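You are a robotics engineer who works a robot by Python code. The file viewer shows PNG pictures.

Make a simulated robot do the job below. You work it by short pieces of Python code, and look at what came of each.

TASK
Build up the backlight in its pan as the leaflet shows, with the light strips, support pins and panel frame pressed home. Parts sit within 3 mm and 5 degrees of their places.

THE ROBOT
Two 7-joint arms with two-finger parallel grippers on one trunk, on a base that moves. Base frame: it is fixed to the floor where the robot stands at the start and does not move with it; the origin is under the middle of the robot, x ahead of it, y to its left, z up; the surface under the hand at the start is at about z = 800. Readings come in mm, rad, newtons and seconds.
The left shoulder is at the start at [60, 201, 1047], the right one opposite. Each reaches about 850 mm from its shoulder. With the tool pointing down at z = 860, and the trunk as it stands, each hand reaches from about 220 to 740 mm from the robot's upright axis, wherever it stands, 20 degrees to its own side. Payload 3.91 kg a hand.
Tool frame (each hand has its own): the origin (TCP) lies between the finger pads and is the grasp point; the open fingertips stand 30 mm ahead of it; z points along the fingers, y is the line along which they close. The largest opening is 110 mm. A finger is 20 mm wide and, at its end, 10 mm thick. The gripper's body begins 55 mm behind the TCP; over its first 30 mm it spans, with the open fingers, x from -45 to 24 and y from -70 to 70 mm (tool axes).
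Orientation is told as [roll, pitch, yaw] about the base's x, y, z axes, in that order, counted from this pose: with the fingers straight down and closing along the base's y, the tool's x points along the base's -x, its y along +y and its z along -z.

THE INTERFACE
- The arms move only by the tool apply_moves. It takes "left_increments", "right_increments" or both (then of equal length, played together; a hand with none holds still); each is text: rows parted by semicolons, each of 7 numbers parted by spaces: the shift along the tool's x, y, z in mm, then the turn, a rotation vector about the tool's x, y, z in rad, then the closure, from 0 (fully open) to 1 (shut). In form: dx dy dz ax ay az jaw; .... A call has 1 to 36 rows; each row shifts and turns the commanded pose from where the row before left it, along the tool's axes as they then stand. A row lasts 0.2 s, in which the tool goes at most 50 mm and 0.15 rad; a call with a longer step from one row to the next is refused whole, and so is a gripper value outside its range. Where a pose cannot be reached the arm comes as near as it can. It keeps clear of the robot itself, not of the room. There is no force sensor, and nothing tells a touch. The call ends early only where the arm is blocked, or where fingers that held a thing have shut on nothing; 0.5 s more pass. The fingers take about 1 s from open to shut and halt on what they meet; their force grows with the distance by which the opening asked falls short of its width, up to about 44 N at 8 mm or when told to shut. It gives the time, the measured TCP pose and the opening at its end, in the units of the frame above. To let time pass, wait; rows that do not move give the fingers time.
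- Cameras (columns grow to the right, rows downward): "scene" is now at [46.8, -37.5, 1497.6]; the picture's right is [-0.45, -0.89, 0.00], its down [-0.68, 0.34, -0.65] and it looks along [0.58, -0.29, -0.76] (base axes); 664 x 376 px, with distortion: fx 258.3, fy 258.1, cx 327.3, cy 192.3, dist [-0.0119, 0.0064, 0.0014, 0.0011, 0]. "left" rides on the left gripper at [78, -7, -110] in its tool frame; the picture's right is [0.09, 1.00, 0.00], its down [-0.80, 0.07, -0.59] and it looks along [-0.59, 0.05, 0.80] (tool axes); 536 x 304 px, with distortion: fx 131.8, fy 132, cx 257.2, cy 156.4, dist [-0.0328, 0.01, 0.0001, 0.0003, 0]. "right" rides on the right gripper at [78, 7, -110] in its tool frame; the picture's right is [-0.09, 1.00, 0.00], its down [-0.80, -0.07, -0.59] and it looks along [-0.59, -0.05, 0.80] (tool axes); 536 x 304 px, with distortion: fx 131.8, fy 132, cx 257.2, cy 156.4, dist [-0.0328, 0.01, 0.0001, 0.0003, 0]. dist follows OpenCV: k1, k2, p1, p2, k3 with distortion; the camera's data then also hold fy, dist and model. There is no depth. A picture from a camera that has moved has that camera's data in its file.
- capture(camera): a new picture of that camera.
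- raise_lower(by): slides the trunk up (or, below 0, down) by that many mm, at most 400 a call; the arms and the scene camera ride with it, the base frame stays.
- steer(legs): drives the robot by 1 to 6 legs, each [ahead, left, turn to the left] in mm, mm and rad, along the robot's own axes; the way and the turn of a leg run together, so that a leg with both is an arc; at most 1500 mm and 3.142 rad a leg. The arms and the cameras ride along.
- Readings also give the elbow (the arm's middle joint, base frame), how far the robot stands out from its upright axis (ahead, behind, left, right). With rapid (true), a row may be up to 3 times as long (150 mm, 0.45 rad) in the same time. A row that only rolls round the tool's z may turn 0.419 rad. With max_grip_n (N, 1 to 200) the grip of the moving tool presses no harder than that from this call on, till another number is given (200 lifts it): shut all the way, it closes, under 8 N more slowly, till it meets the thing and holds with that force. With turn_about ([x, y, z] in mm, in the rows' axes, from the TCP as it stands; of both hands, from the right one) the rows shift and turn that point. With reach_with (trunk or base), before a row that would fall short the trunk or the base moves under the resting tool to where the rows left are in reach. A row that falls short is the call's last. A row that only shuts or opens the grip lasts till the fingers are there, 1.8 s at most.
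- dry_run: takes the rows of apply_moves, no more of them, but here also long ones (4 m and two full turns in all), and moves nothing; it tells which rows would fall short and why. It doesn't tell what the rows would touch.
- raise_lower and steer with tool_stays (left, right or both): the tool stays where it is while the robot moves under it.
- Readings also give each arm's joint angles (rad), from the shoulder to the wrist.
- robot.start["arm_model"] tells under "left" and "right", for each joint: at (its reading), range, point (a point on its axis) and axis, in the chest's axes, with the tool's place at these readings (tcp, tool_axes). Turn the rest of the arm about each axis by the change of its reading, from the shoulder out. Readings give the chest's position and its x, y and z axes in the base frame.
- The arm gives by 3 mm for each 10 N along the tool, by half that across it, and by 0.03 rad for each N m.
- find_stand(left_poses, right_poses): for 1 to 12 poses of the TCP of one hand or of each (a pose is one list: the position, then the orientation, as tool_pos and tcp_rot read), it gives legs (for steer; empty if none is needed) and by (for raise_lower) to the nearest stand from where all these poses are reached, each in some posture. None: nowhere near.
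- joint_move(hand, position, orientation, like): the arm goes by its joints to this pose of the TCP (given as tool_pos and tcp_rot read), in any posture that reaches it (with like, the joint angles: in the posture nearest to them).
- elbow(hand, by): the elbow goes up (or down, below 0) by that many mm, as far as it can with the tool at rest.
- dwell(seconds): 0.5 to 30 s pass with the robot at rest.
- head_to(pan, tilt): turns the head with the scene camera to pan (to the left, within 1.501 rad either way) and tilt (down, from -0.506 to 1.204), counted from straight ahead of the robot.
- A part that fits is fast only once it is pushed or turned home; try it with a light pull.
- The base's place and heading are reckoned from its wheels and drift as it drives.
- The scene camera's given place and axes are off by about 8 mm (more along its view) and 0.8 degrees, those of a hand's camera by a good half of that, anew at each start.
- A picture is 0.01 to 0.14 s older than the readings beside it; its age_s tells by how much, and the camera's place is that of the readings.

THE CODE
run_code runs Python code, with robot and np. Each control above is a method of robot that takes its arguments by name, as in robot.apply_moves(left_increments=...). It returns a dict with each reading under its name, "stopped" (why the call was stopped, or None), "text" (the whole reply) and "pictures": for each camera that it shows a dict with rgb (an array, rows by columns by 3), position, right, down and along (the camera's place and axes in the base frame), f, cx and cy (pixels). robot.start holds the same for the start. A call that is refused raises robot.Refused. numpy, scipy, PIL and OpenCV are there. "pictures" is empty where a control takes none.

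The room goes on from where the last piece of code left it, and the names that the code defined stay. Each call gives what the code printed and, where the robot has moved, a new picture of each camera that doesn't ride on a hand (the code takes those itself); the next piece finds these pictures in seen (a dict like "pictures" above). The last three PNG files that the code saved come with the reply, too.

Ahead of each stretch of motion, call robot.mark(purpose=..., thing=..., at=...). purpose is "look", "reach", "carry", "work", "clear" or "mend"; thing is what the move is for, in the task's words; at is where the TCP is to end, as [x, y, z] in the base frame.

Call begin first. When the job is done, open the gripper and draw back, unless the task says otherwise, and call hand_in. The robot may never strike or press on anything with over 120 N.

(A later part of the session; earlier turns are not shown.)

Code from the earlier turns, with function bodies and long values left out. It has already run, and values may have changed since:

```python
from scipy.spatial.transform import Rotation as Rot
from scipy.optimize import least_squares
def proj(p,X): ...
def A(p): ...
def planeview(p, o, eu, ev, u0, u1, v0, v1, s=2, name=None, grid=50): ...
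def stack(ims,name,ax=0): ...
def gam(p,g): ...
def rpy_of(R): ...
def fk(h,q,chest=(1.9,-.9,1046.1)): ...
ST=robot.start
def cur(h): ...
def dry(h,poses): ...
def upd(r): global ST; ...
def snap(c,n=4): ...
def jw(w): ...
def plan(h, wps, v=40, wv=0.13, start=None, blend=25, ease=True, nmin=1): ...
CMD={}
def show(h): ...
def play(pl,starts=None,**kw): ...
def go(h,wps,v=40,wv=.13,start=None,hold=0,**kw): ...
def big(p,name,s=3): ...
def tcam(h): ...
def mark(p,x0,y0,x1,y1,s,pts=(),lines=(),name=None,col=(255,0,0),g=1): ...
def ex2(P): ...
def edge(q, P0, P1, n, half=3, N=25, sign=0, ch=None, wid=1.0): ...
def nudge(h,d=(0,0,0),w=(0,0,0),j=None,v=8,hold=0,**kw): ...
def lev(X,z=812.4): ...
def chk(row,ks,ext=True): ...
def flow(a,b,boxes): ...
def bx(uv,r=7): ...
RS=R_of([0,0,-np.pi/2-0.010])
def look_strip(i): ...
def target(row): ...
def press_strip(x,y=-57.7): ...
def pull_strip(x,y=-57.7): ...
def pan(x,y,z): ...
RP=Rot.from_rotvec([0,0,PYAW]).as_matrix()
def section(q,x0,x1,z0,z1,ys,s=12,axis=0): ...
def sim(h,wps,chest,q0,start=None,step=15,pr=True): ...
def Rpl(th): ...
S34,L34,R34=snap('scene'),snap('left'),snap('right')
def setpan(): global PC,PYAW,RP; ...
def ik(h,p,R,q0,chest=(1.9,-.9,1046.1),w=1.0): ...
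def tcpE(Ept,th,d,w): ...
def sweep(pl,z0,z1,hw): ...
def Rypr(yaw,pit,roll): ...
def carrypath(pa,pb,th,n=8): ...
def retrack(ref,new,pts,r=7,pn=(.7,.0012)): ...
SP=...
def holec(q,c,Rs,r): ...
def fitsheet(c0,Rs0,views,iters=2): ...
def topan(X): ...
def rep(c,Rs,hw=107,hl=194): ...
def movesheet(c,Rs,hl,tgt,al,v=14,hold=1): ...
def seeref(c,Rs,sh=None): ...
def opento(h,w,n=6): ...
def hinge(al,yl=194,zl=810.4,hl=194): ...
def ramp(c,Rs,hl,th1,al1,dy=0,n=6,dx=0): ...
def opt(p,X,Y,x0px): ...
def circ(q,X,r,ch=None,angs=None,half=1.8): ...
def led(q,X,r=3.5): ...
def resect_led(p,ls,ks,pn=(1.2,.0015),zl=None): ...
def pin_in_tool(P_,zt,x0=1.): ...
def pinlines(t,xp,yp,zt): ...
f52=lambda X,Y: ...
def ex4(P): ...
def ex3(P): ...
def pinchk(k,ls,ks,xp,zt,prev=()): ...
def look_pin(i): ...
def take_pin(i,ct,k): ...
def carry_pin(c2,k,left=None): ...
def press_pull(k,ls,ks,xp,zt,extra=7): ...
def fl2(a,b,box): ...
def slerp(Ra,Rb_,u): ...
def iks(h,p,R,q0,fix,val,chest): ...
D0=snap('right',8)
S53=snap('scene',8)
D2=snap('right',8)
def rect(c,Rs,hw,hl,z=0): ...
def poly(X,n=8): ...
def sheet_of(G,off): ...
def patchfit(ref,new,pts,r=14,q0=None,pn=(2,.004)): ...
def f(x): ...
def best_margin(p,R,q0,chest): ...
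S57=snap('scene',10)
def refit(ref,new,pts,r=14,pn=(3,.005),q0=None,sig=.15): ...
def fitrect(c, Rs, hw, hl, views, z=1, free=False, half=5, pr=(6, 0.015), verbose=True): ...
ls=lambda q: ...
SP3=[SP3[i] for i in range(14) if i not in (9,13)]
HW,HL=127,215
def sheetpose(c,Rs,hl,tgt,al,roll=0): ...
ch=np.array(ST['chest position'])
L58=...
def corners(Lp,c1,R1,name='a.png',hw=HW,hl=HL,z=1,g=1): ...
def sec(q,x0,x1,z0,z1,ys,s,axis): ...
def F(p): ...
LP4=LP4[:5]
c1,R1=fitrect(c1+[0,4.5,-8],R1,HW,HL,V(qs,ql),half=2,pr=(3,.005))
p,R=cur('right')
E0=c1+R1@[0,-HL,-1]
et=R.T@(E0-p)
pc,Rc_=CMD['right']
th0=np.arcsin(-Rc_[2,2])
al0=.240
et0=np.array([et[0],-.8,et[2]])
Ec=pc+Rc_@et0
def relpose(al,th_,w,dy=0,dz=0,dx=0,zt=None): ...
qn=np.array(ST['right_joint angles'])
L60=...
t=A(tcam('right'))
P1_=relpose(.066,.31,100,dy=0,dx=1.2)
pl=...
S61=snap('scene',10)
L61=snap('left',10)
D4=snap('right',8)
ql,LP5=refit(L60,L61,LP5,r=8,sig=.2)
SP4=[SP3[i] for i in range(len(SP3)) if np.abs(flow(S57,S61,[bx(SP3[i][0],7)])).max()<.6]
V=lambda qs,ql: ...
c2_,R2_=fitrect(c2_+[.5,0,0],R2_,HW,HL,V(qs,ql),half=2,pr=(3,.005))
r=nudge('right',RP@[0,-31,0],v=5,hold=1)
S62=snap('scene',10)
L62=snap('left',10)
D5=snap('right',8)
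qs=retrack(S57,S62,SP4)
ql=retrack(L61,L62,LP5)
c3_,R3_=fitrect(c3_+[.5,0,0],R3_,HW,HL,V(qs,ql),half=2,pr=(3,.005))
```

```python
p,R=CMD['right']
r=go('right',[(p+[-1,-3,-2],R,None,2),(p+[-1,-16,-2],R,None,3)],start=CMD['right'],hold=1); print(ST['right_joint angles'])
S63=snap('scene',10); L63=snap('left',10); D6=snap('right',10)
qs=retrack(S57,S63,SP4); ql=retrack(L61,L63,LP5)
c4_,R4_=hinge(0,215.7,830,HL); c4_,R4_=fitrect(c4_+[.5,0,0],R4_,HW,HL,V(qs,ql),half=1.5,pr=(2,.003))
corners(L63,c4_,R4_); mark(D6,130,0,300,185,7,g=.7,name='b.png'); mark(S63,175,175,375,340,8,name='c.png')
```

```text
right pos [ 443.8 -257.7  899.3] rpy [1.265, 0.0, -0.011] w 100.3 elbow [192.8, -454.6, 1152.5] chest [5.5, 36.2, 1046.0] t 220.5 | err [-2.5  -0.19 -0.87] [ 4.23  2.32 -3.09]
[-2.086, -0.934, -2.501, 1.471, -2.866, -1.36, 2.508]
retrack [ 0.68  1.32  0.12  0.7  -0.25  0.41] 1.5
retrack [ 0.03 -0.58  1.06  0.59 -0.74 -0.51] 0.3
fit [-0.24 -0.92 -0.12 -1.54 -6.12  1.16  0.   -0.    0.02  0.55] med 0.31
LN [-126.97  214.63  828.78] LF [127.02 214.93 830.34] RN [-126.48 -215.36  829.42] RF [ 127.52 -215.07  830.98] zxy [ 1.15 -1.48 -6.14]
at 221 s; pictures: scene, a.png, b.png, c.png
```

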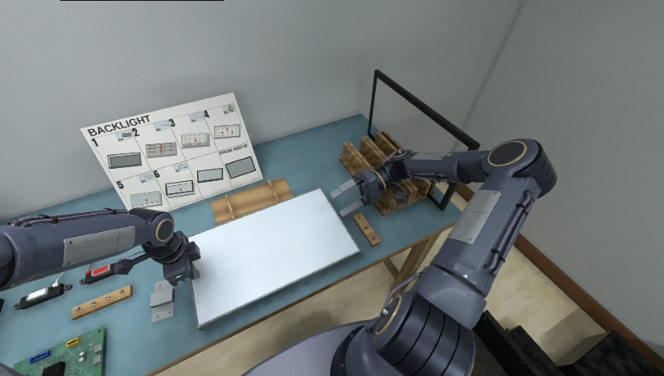

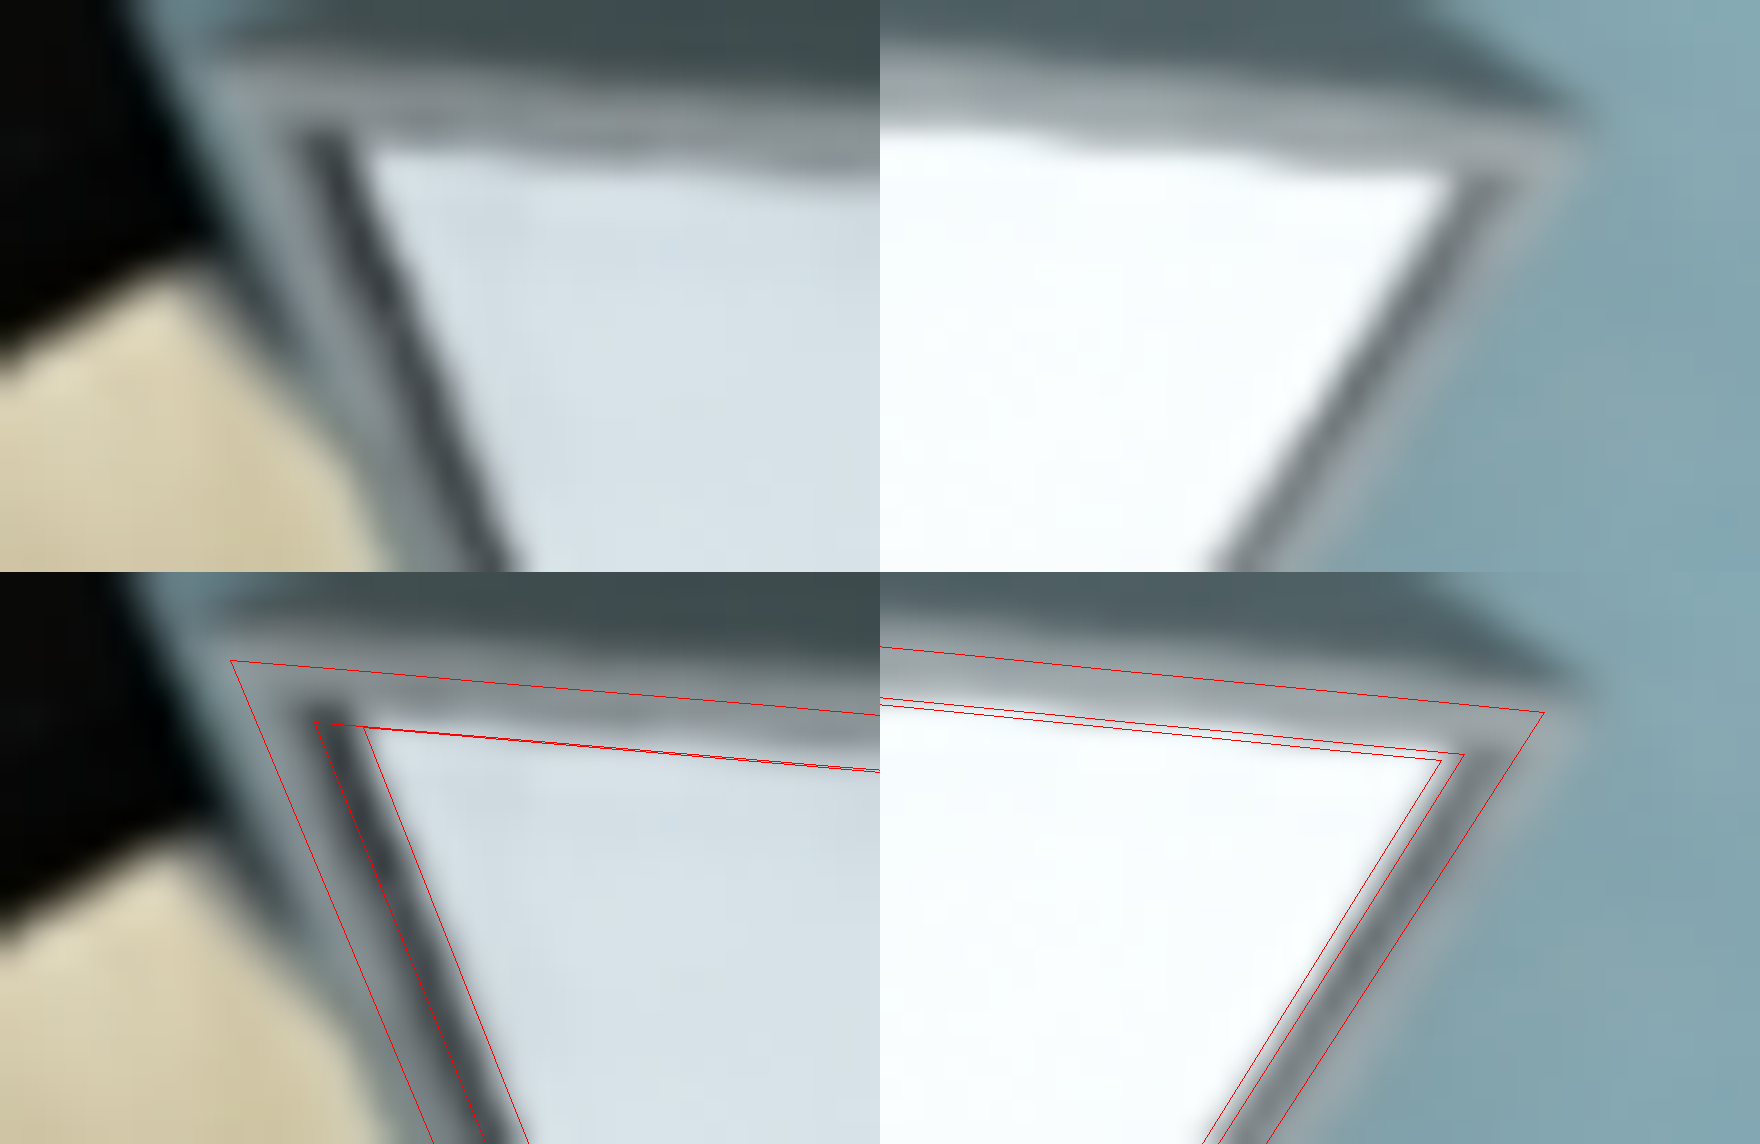

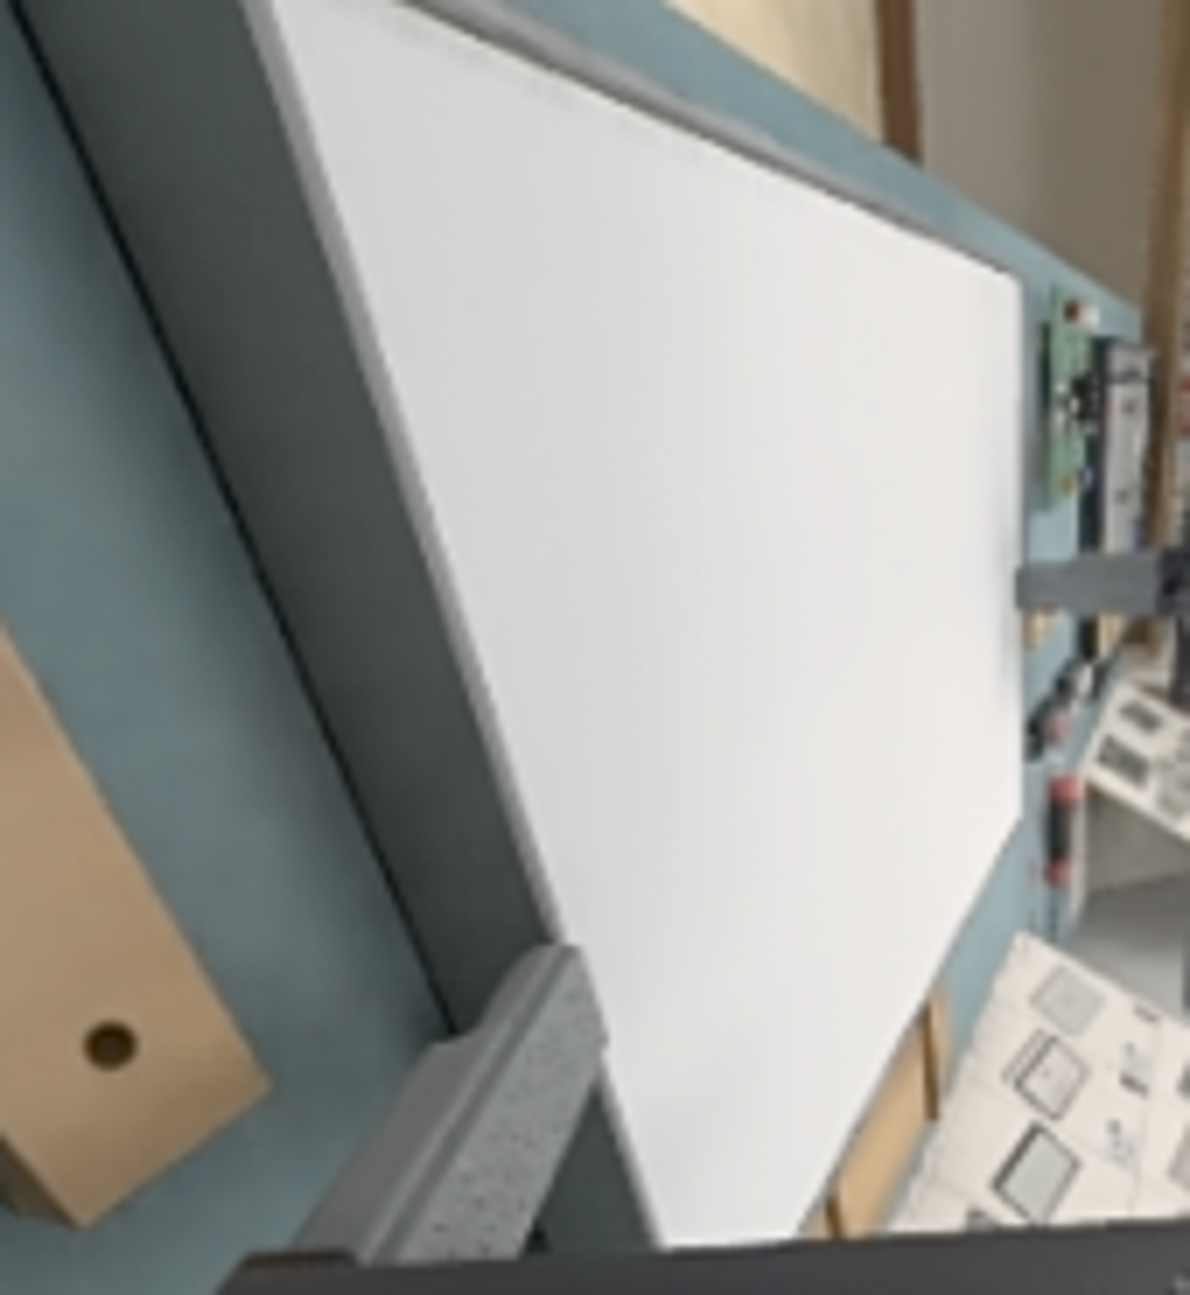

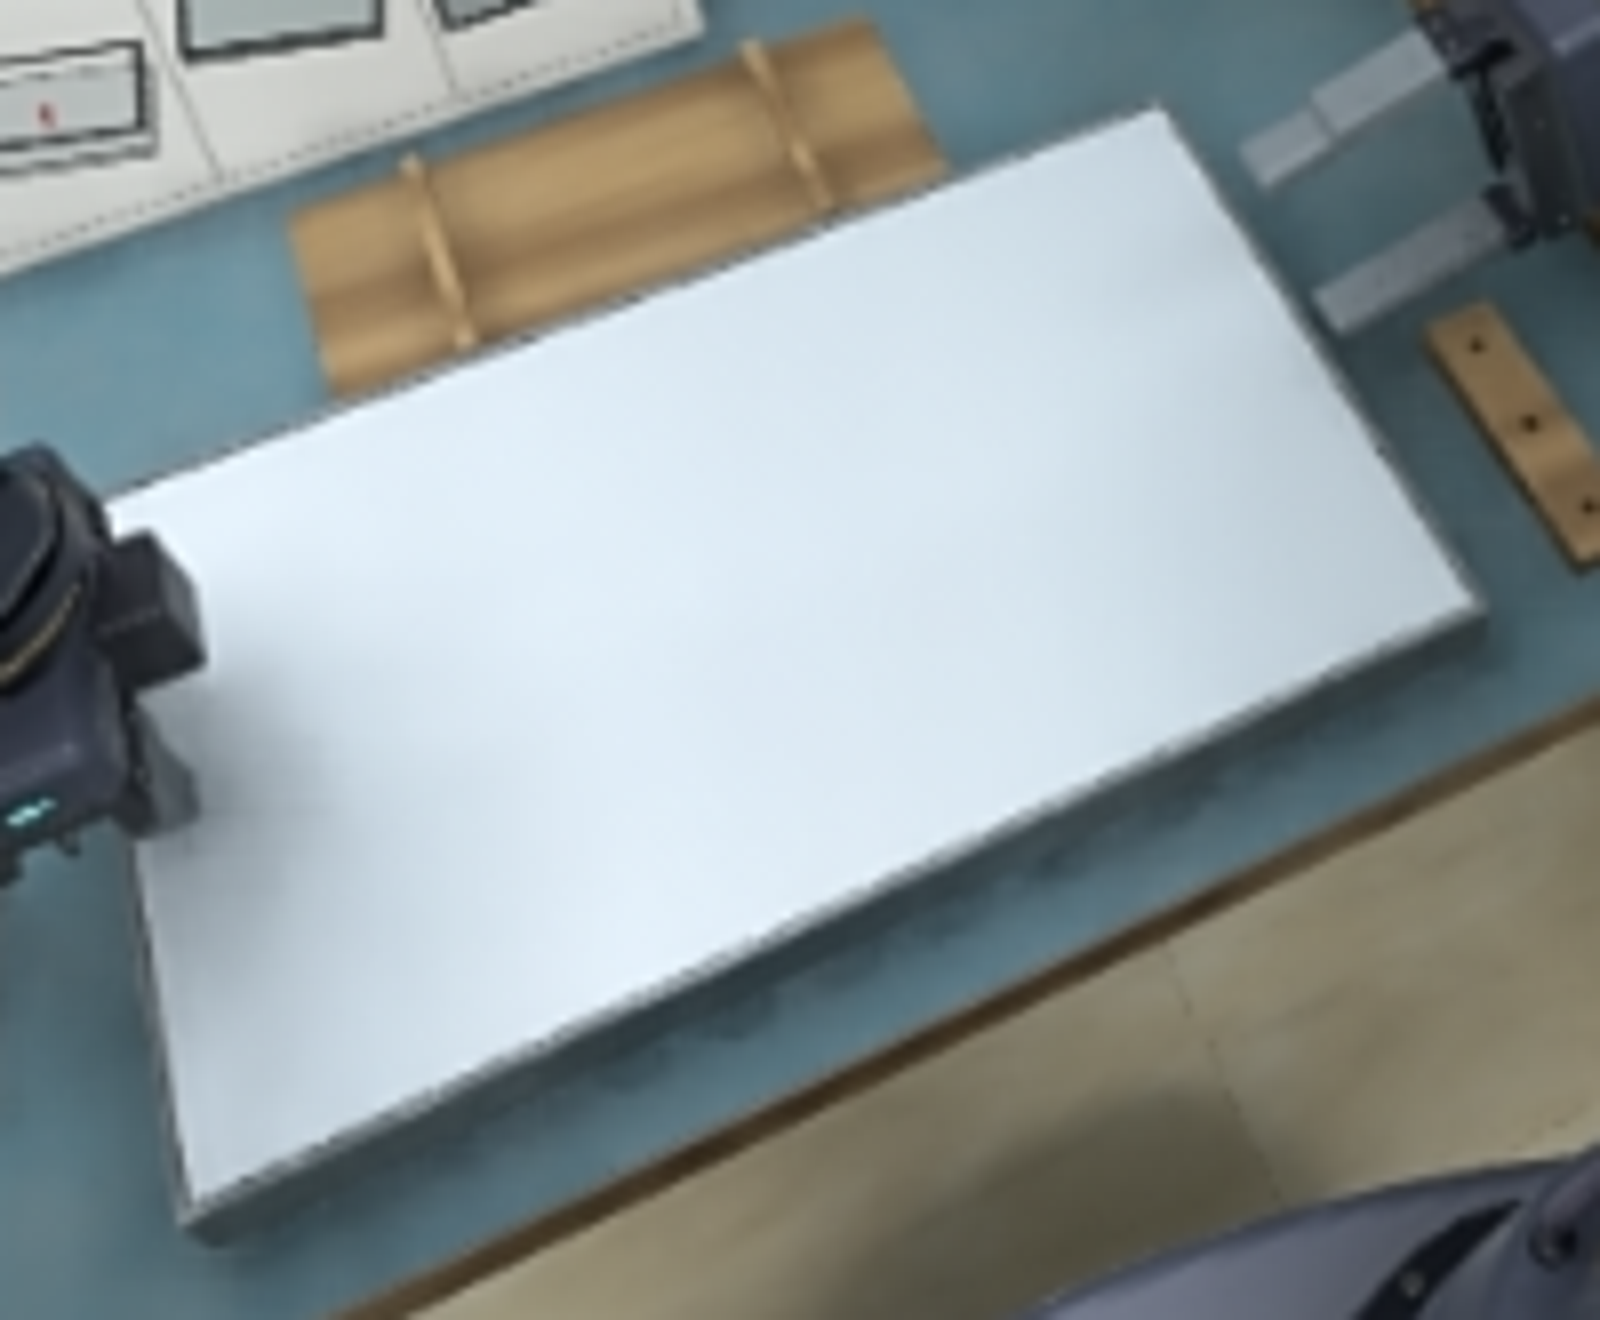

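```python
S64=snap('scene',24); qs=retrack(S57,S64,SP4)
mark(S64,360,60,500,220,8,g=.5,name='a.png')
n_=np.array([.6,0,1]); n_/=np.linalg.norm(n_)
planeview(F(L63),[731,0,802],[0,-1,0],n_,-480,60,0,220,3.6,name='b.png',grid=0)
mark(D2,40,0,260,190,6,g=.4,name='c.png')
```

```text
retrack [ 0.6   1.38  0.09  0.77 -0.18  0.41] 1.5
at 221 s; pictures: a.png, b.png, c.png
```

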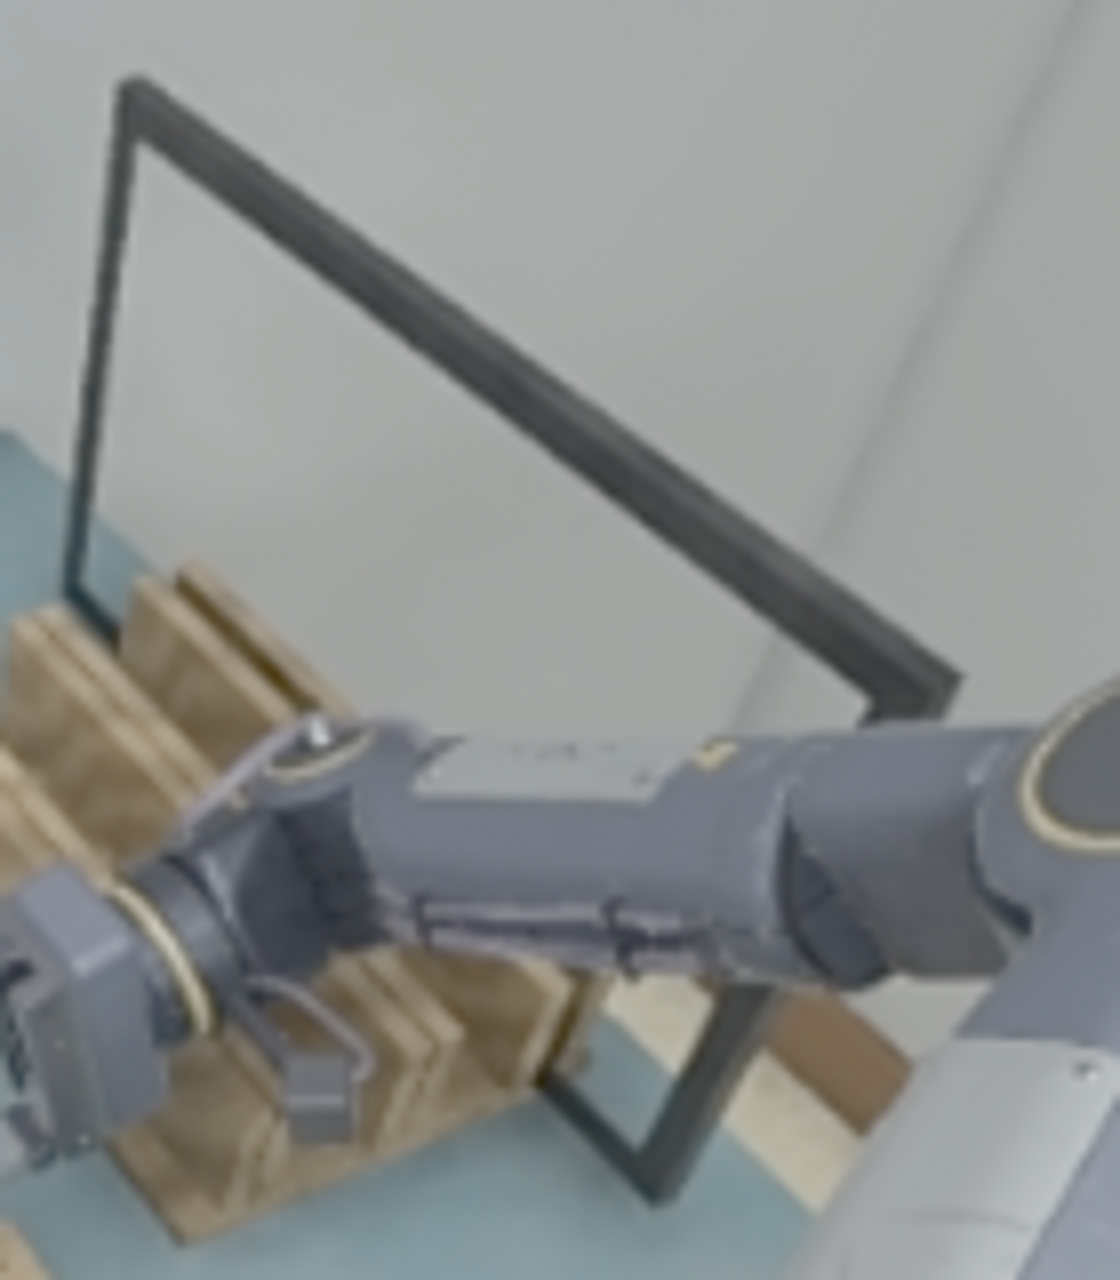

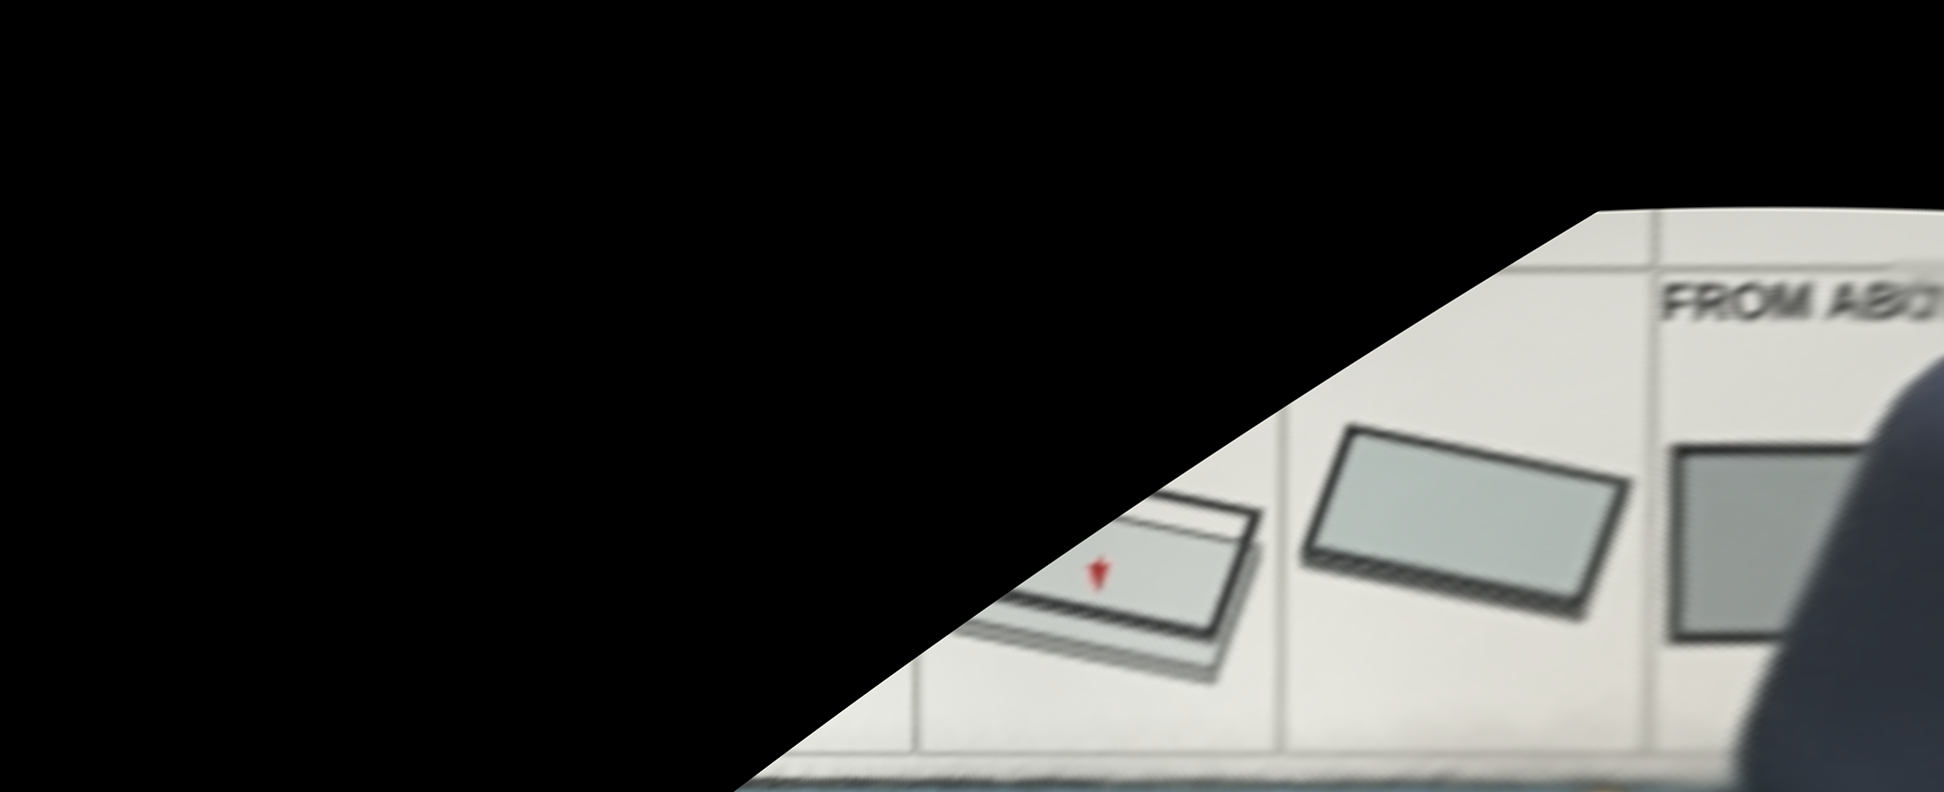

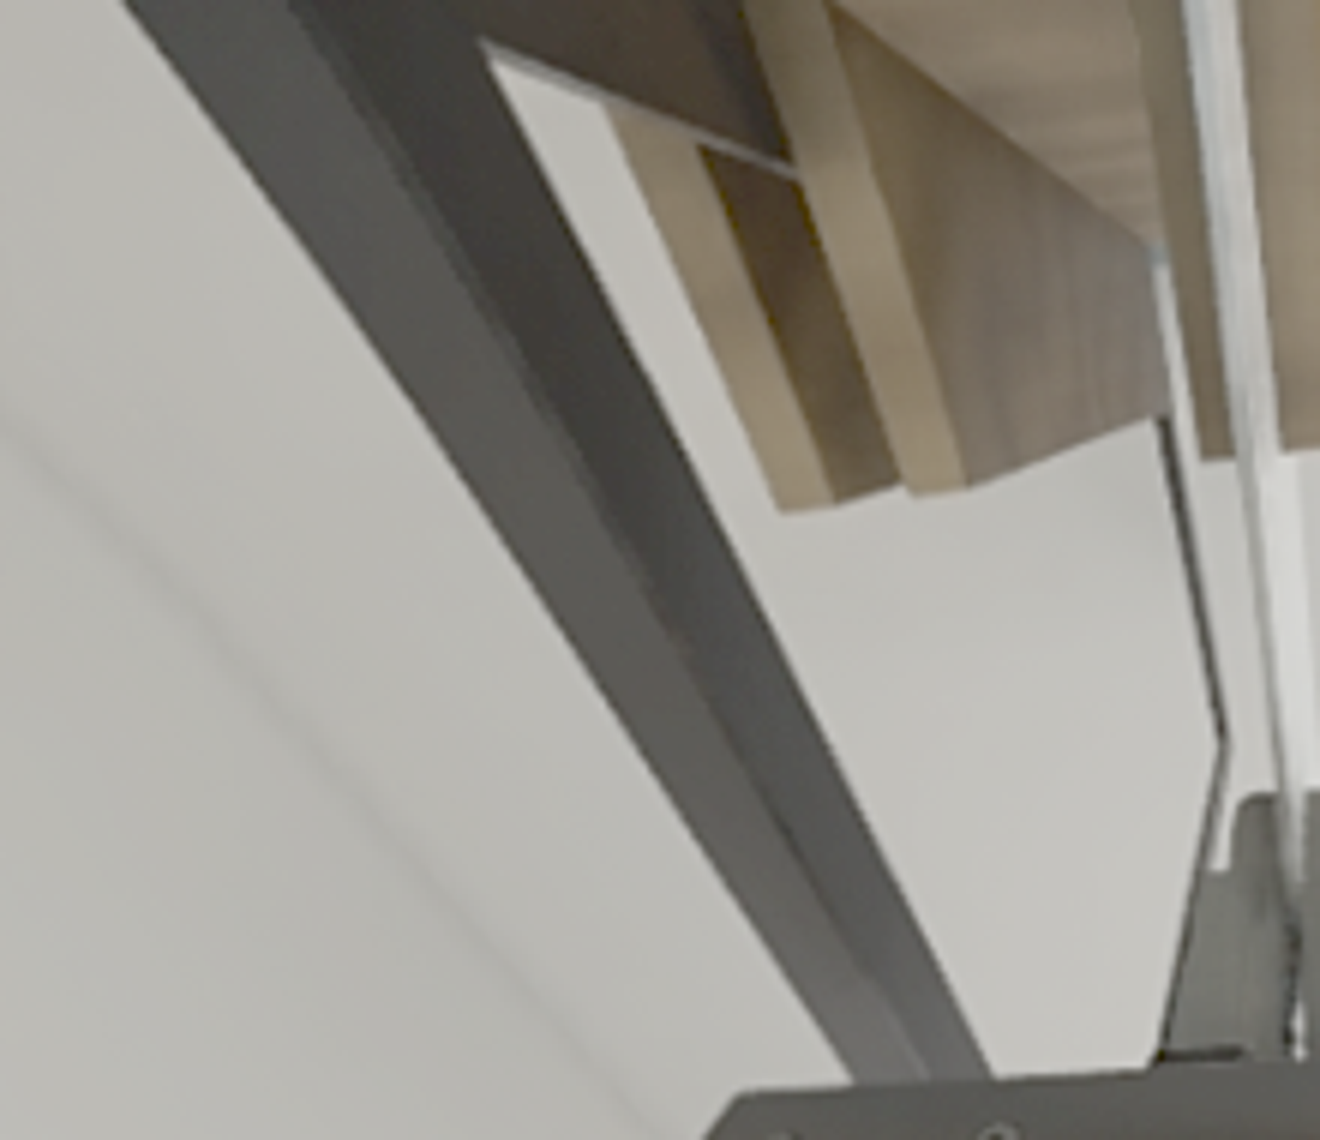

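```python
def frame_edges(hw,hl,bw,tk,ft=2.5):
    # frame coords: z=0 top face; returns rectangles
    return dict(top=(hw,hl,0),bot=(hw,hl,-tk),inn=(hw-bw,hl-bw,0),inb=(hw-bw,hl-bw,-ft))
def fitframe(c,Rs,dim,views,free=False,half=3,pr=(4,.01),verbose=True):
    # views: (q,[(side,u0,u1,'o'|'i'|'oi')],sigma); silhouettes of a dark frame
    x=np.zeros(10+len(views))
    for it in range(3):
        c1=c+x[:3]; R1=Rot.from_rotvec(x[3:6]).as_matrix()@Rs; hw,hl,bw,tk=np.array(dim)+x[6:10]; obs=[]
        for vi,(q,sides,sig) in enumerate(views):
            o2=R1.T@(q['position']-c1)
            for k,u0,u1,ws in sides:
                n=np.array({'N':[-1,0,0],'F':[1,0,0],'L':[0,1,0],'R':[0,-1,0]}[k],float); e=np.array([abs(n[1]),abs(n[0]),0]); h=np.abs(n)@[hw,hl,0]
                for w in ws:
                    if w=='o': zz=1 if o2@n>h else 0; m=n*h+[0,0,-tk*zz]
                    else: zz=1 if o2@n<h-bw else 0; m=n*(h-bw)+[0,0,-2.5*zz]
                    d=m-o2; d-=e*(d@e); d/=np.linalg.norm(d); nn=n-d*(n@d); nn/=np.linalg.norm(nn)
                    E=edge(q,c1+R1@(m+e*u0),c1+R1@(m+e*u1),R1@nn,half=half+(2 if it==0 else 0),N=max(3,int(abs(u1-u0)/12)),sign=1 if w=='o' else -1,wid=3)
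                    for P_ in E: d=P_-q['position']; obs.append((vi,n,e,w,zz,q['position'],d/np.linalg.norm(d),sig))
        def f(y):
            c2_=c+y[:3]; R2=Rot.from_rotvec(y[3:6]).as_matrix()@Rs; out=[]; hw,hl,bw,tk=np.array(dim)+y[6:10]
            for vi,n,e,w,zz,o,d,sig in obs:
                o2=R2.T@(o-c2_); d2=R2.T@d; h=np.abs(n)@[hw,hl,0]
                m=n*h+[0,0,-tk*zz] if w=='o' else n*(h-bw)+[0,0,-2.5*zz]
                nn=np.cross(e,d2); nn/=np.linalg.norm(nn); nn*=np.sign(nn@n)
                out.append(((o2-m)@nn-y[10+vi]*(1 if w=='o' else -1))/sig)
            return np.r_[out,y[:3]/pr[0],y[3:6]/pr[1],y[6:10]/(1.5 if free else .02),y[10:]/.3]
        s=least_squares(f,x,x_scale=np.r_[1,1,1,.003,.003,.003,np.ones(len(x)-6)],loss='cauchy',f_scale=2); x=s.x
    c1=c+x[:3]; R1=Rot.from_rotvec(x[3:6]).as_matrix()@Rs
    if verbose: print('fit',x*np.r_[1,1,1,1e3,1e3,1e3,np.ones(len(x)-6)],'med',np.median(np.abs(s.fun)).round(2))
    return c1,R1,np.array(dim)+x[6:10]
def framelines(q,c,Rs,dim,ks=('top','bot','inn')): fe=frame_edges(*dim); return [proj(q,poly(rect(c,Rs,*fe[k]),30)) for k in ks]
RF0=np.c_[[0,0,1],[1,0,0],[0,1,0]].astype(float)   # frame x=up, y=+x, z=+y
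RF0=Rot.from_rotvec([-.015,0,-.01]).as_matrix()@RF0
q53=retrack(S34,S53,[SP[i] for i in (2,3,4,5,6,8)])
views=[(F(S64),[('F',-195,200,'oi'),('L',-100,110,'oi'),('R',-115,-30,'oi'),('N',-200,-160,'oi')],.5),(F(S53),[('F',-195,200,'oi'),('R',0,110,'oi'),('L',70,110,'oi')],.5),(A(D0),[('R',-100,20,'oi')],1),(A(D2),[('R',-105,-10,'oi')],1)]
cf,Rf,dim=fitframe(np.array([548,-547,947.]),RF0,[135.5,223,18.5,14],views,free=True,pr=(6,.03))
print(cf,Rf,dim); print('top bar centre, top face',cf+Rf@[dim[0]-dim[2]/2,0,0])
stack([mark(S64,360,60,500,220,7,g=.5,lines=framelines(F(S64),cf,Rf,dim)),mark(S53,340,50,470,210,7,g=.5,lines=framelines(F(S53),cf,Rf,dim))],'a.png',1)
```

```text
retrack [ 1.66 -0.   -0.11  0.11 -1.23  0.28] 1.0
fit [ -0.45   0.81   1.94 -10.82   1.39  -0.29  -1.5   -0.79  -2.12  -0.11  -0.22  -0.16  -0.26  -0.08] med 0.63
[ 547.55 -546.19  948.94] [[ 0.    1.    0.01]
 [ 0.03 -0.01  1.  ]
 [ 1.   -0.   -0.03]] [134.   222.21  16.38  13.89]
top bar centre, top face [ 547.73 -542.94 1074.71]
at 221 s; pictures: a.png
```

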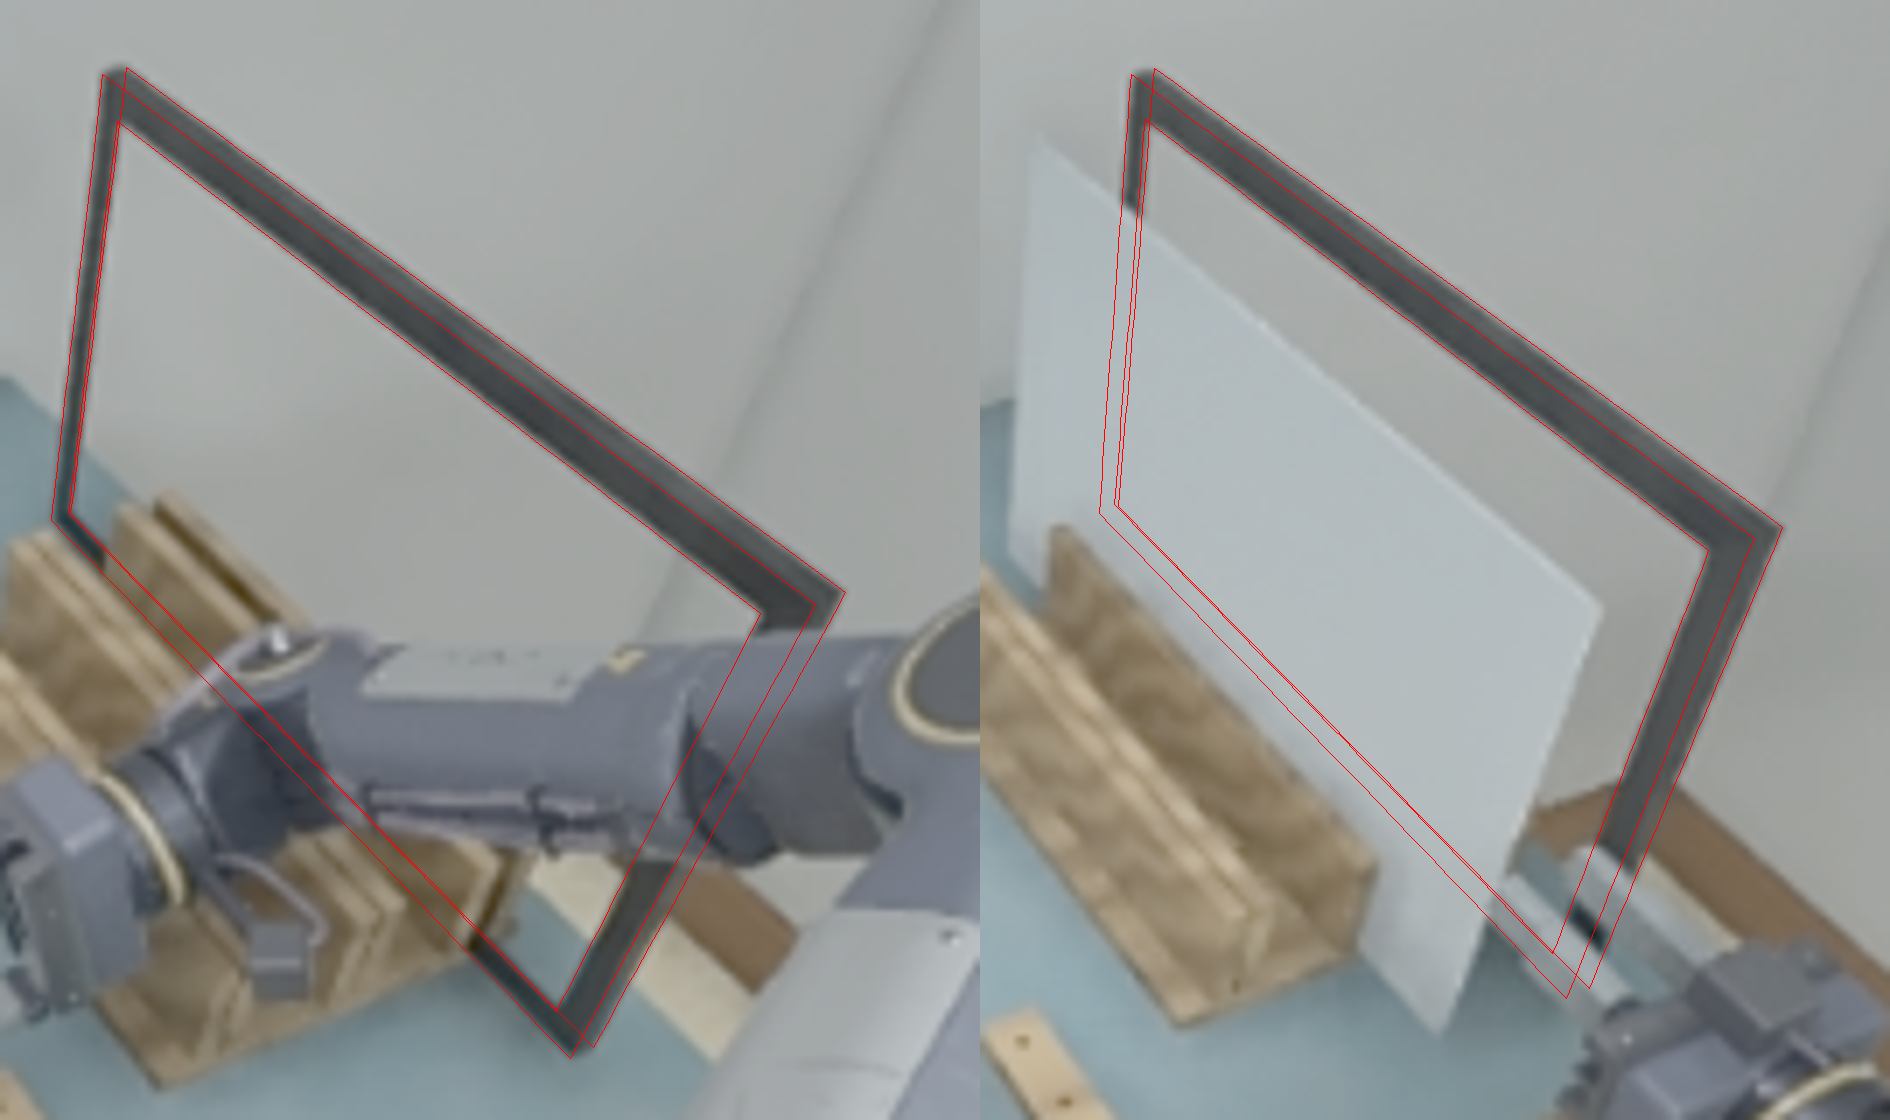

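```python
F2T=np.array([[0,-1,0],[-1,0,0],[0,0,-1.]])
Rt=Rf@F2T; Gp=cf+Rf@[dim[0]-dim[2]/2,0,21]; print(Gp,rpy_of(Rt))
ch=np.array(ST['chest position']); qn=np.array(ST['right_joint angles'])
for P_,R_t in ((Gp+[0,40,0],Rt),(Gp,Rt),(Gp+[0,0,85],Rt),(pan(126,0,860),RP@F2T)):
    for q3 in (-.8,-.4,0,.4):
        q,e=iks('right',P_,R_t,[0,.7,q3,1.5,1.2 if P_[2]>900 else 0,1.2,-1],2,q3,ch); print(P_.round(),q,round(e,1),np.round(fk('right',q,ch)[2][3]))
def jpath(qa,qb,n=10):
    pa_,pb_=fk('right',qa,ch)[0],fk('right',qb,ch)[0]; e=(pb_-pa_)/np.linalg.norm(pb_-pa_)
    for u in np.linspace(0,1,n+1):
        p,R,J=fk('right',qa+u*(qb-qa),ch); t_=np.clip((p-pa_)@e,0,np.linalg.norm(pb_-pa_)); print('  ',p.round(),R[:,2],'dev',round(np.linalg.norm(p-pa_-t_*e)),'elbow',np.round(J[3]),'wrist',np.round(J[5]))
Wl=[(np.array([440,-255,935.]),Rpl(.2),None),(np.array([400,-215,1060.]),Rot.from_rotvec([0,0,-.5]).as_matrix()@Rpl(.2),None)]
qa=sim('right',Wl,ch,qn)
qb,e=iks('right',Gp+[-40,90,20],Rt,[0,.7,-.3,1.5,1.2,1.2,-1],2,-.3,ch); print(qb,e); jpath(qa,qb)
```

```text
[ 547.95 -521.95 1074.16] [-1.6   0.   -0.01]
[ 548. -482. 1074.] [-0.26  0.94 -0.8   1.39 -1.52  1.23  0.71] 0.0 [ 328. -167. 1258.]
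[ 548. -482. 1074.] [-0.05  0.83 -0.4   1.39 -1.77  1.45  0.69] 0.0 [ 312. -233. 1266.]
[ 548. -482. 1074.] [ 0.2   0.79 -0.    1.39 -1.98  1.64  0.63] 0.0 [ 299. -291. 1254.]
[ 548. -482. 1074.] [ 0.87  1.41  1.54  1.36  2.85  1.99 -0.21] 20.6 [ 279. -423. 1008.]
[ 548. -522. 1074.] [-0.18  0.93 -0.8   1.34 -1.56  1.17  0.7 ] 0.0 [ 332. -190. 1252.]
[ 548. -522. 1074.] [ 0.03  0.82 -0.4   1.34 -1.81  1.38  0.68] 0.0 [ 312. -252. 1259.]
[ 548. -522. 1074.] [ 0.27  0.79 -0.    1.34 -2.02  1.56  0.61] 0.0 [ 295. -307. 1248.]
[ 548. -522. 1074.] [ 0.91  1.41  1.55  1.33  2.85  1.96 -0.2 ] 12.3 [ 268. -432. 1007.]
[ 548. -522. 1159.] [-0.23  0.79 -0.8   1.29 -1.57  1.19  0.5 ] 0.0 [ 297. -195. 1290.]
[ 548. -522. 1159.] [-0.02  0.69 -0.4   1.29 -1.8   1.38  0.48] 0.0 [ 279. -250. 1293.]
[ 548. -522. 1159.] [ 0.21  0.66 -0.    1.29 -1.99  1.53  0.42] 0.0 [ 266. -298. 1282.]
[ 548. -522. 1159.] [ 0.84  1.3   1.67  1.27  2.85  1.94 -0.36] 13.5 [ 281. -425. 1046.]
[575. -23. 860.] [-0.68  1.2  -0.8   1.23  0.47  1.02 -1.57] 0.0 [ 310.  -22. 1229.]
[575. -23. 860.] [-0.49  1.08 -0.4   1.23  0.02  0.96 -1.3 ] 0.0 [ 328.  -89. 1244.]
[575. -23. 860.] [-0.27  1.04 -0.    1.23 -0.4   1.   -1.05] 0.0 [ 346. -151. 1233.]
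[575. -23. 860.] [-0.05  1.08  0.4   1.23 -0.78  1.12 -0.85] 0.0 [ 362. -206. 1201.]
[ 440. -255.  935.] [-2.05 -0.91 -2.46  1.49 -2.79 -1.44  2.52] err 0.0 dq 0.03 margin 0.03 elbow [ 187. -459. 1161.]
[ 400. -215. 1060.] [-1.67 -0.31 -2.22  2.07 -2.19 -1.12  2.4 ] err 0.0 dq 0.08 margin 0.12 elbow [  74. -372. 1313.]
[-0.11  0.69 -0.3   1.61 -1.78  1.61  0.74] 0.0015184810560123973
   [ 400. -215. 1060.] [ 0.48  0.86 -0.2 ] dev 0 elbow [  74. -372. 1313.] wrist [ 302. -390. 1101.]
   [ 445. -260. 1070.] [ 0.68  0.64 -0.37] dev 20 elbow [  60. -345. 1333.] wrist [ 306. -390. 1146.]
   [ 480. -309. 1091.] [ 0.82  0.35 -0.46] dev 33 elbow [  56. -315. 1349.] wrist [ 313. -381. 1186.]
   [ 506. -354. 1118.] [ 0.88  0.05 -0.48] dev 47 elbow [  63. -284. 1363.] wrist [ 327. -363. 1216.]
   [ 525. -389. 1145.] [ 0.86 -0.24 -0.44] dev 65 elbow [  79. -256. 1372.] wrist [ 347. -339. 1236.]
   [ 537. -413. 1166.] [ 0.79 -0.49 -0.36] dev 80 elbow [ 105. -232. 1375.] wrist [ 374. -314. 1241.]
   [ 544. -428. 1176.] [ 0.68 -0.68 -0.27] dev 90 elbow [ 136. -215. 1373.] wrist [ 405. -288. 1231.]
   [ 547. -435. 1173.] [ 0.54 -0.82 -0.17] dev 88 elbow [ 172. -206. 1364.] wrist [ 436. -266. 1209.]
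   [ 542. -438. 1156.] [ 0.37 -0.92 -0.09] dev 71 elbow [ 210. -206. 1349.] wrist [ 466. -249. 1175.]
   [ 529. -437. 1128.] [ 0.19 -0.98 -0.03] dev 40 elbow [ 247. -215. 1327.] wrist [ 491. -236. 1134.]
   [ 508. -432. 1094.] [-0.01 -1.    0.03] dev 0 elbow [ 279. -232. 1299.] wrist [ 510. -227. 1089.]
at 221 s; pictures: none, as the robot has not moved
```

```python
Wl=[(np.array([442,-256,935.]),Rpl(.24),jw(90),18),(np.array([400,-215,1060.]),Rot.from_rotvec([0,0,-.5]).as_matrix()@Rpl(.2),jw(38))]
r=dry('right',[w[:3] for w in Wl])
if 'every row' in r['text']:
    robot.mark(purpose='clear',thing='diffuser plate',at=[400,-215,1060])
    pl={'right':plan('right',Wl,start=CMD['right']),'left':plan('left',[(pan(0,205,880),RS,1,10),(pan(0,255,915),RS,1,20)],start=CMD['left'])}
    r=play(pl,dict(CMD)); print(ST['right_joint angles'])
    tg=Gp+[-15,80,8]
    qb,e=iks('right',tg,Rt,qb,2,-.35,ch); print(qb,e); jpath(np.array(ST['right_joint angles']),qb)
S65=snap('scene',16); L65=snap('left',12); big(L65,'a.png',3)
```

```text
every row is in reach
right pos [ 397.3 -214.1 1057.7] rpy [1.366, 0.0, -0.514] w 38.1 elbow [60.9, -385.3, 1305.0] chest [5.3, 37.2, 1047.1] t 222.4 | err [-2.7  0.9 -2.3] [-4.18  2.35 -3.7 ]
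left pos [450.  234.1 916.3] rpy [-0.002, 0.0, -1.582] w 0.3 elbow [234.5, 347.2, 1319.4] chest [5.3, 37.2, 1047.1] t 222.4 | err [-1.58  0.78  1.3 ] [ 0.02  2.   -1.2 ]
[-1.58, -0.356, -2.093, 2.086, -2.234, -1.059, 2.433]
[-0.11  0.78 -0.35  1.49 -1.76  1.55  0.71] 8.320719328668565e-05
   [ 399. -210. 1058.] [ 0.48  0.86 -0.2 ] dev 0 elbow [  65. -385. 1304.] wrist [ 301. -386. 1100.]
   [ 447. -261. 1072.] [ 0.69  0.62 -0.37] dev 17 elbow [  53. -353. 1327.] wrist [ 306. -389. 1148.]
   [ 484. -314. 1097.] [ 0.83  0.33 -0.46] dev 34 elbow [  52. -319. 1347.] wrist [ 314. -382. 1190.]
   [ 512. -361. 1129.] [ 0.89  0.02 -0.46] dev 58 elbow [  62. -286. 1362.] wrist [ 330. -365. 1224.]
   [ 532. -396. 1160.] [ 0.87 -0.27 -0.41] dev 84 elbow [  82. -255. 1372.] wrist [ 353. -342. 1244.]
   [ 547. -419. 1183.] [ 0.8  -0.5  -0.33] dev 104 elbow [ 111. -229. 1375.] wrist [ 383. -316. 1250.]
   [ 559. -432. 1192.] [ 0.69 -0.69 -0.23] dev 113 elbow [ 147. -210. 1371.] wrist [ 418. -291. 1239.]
   [ 565. -439. 1185.] [ 0.55 -0.83 -0.14] dev 108 elbow [ 186. -200. 1360.] wrist [ 453. -270. 1214.]
   [ 564. -443. 1162.] [ 0.38 -0.92 -0.07] dev 86 elbow [ 227. -199. 1341.] wrist [ 486. -254. 1176.]
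   [ 554. -444. 1126.] [ 0.19 -0.98 -0.01] dev 49 elbow [ 266. -208. 1314.] wrist [ 514. -243. 1129.]
   [ 533. -442. 1082.] [-0.01 -1.    0.03] dev 0 elbow [ 300. -224. 1281.] wrist [ 535. -237. 1077.]
at 222 s; pictures: scene, a.png
```

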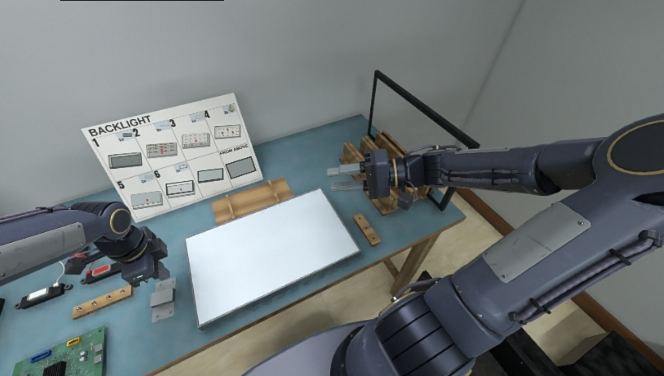

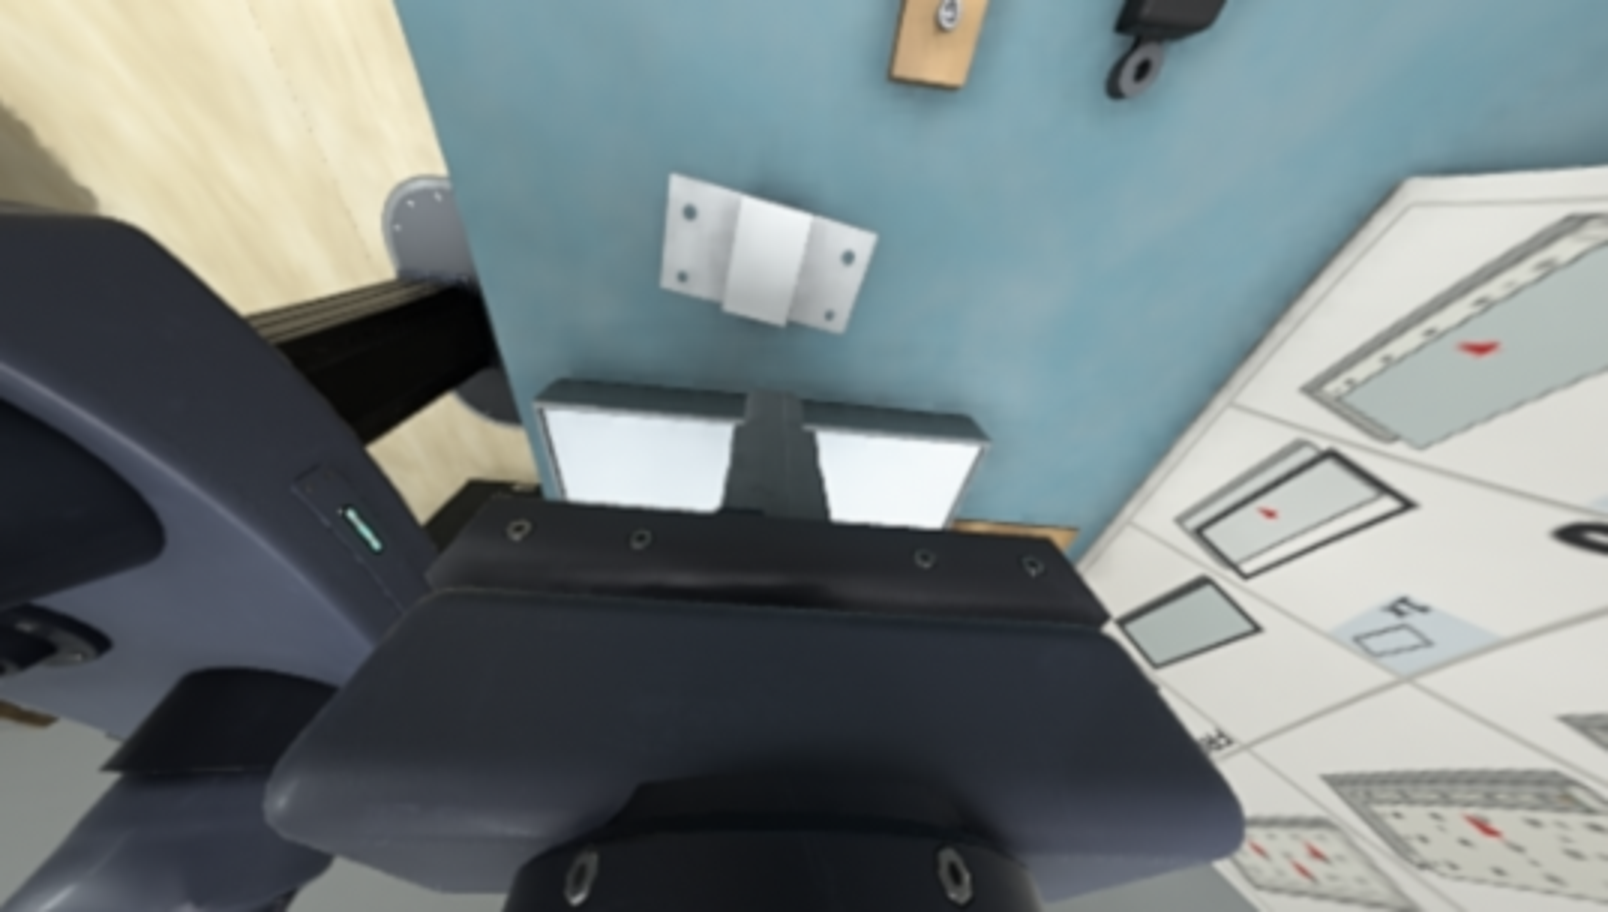

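```python
robot.mark(purpose='reach',thing='panel frame',at=[float(v) for v in Gp])
try:
    r=upd(robot.joint_move(hand='right',position=[float(v) for v in tg],orientation=[float(v) for v in rpy_of(Rt)],like=[float(v) for v in qb]))
    CMD['right']=(tg,Rt); show('right'); print(ST['right_joint angles'])
    E0_=snap('right',10); big(E0_,'a.png',3); S66=snap('scene',16)
except robot.Refused as e: print(e)
```

```text
right pos [ 533.  -441.7 1082.5] rpy [-1.597, 0.004, -0.006] w 38.1 elbow [295.0, -220.5, 1285.0] chest [5.2, 37.0, 1047.0] t 226.3 | err [0.05 0.25 0.34] [-0.35  2.8   4.3 ]
[-0.127, 0.778, -0.372, 1.499, -1.747, 1.541, 0.717]
at 226 s; pictures: scene, a.png
```

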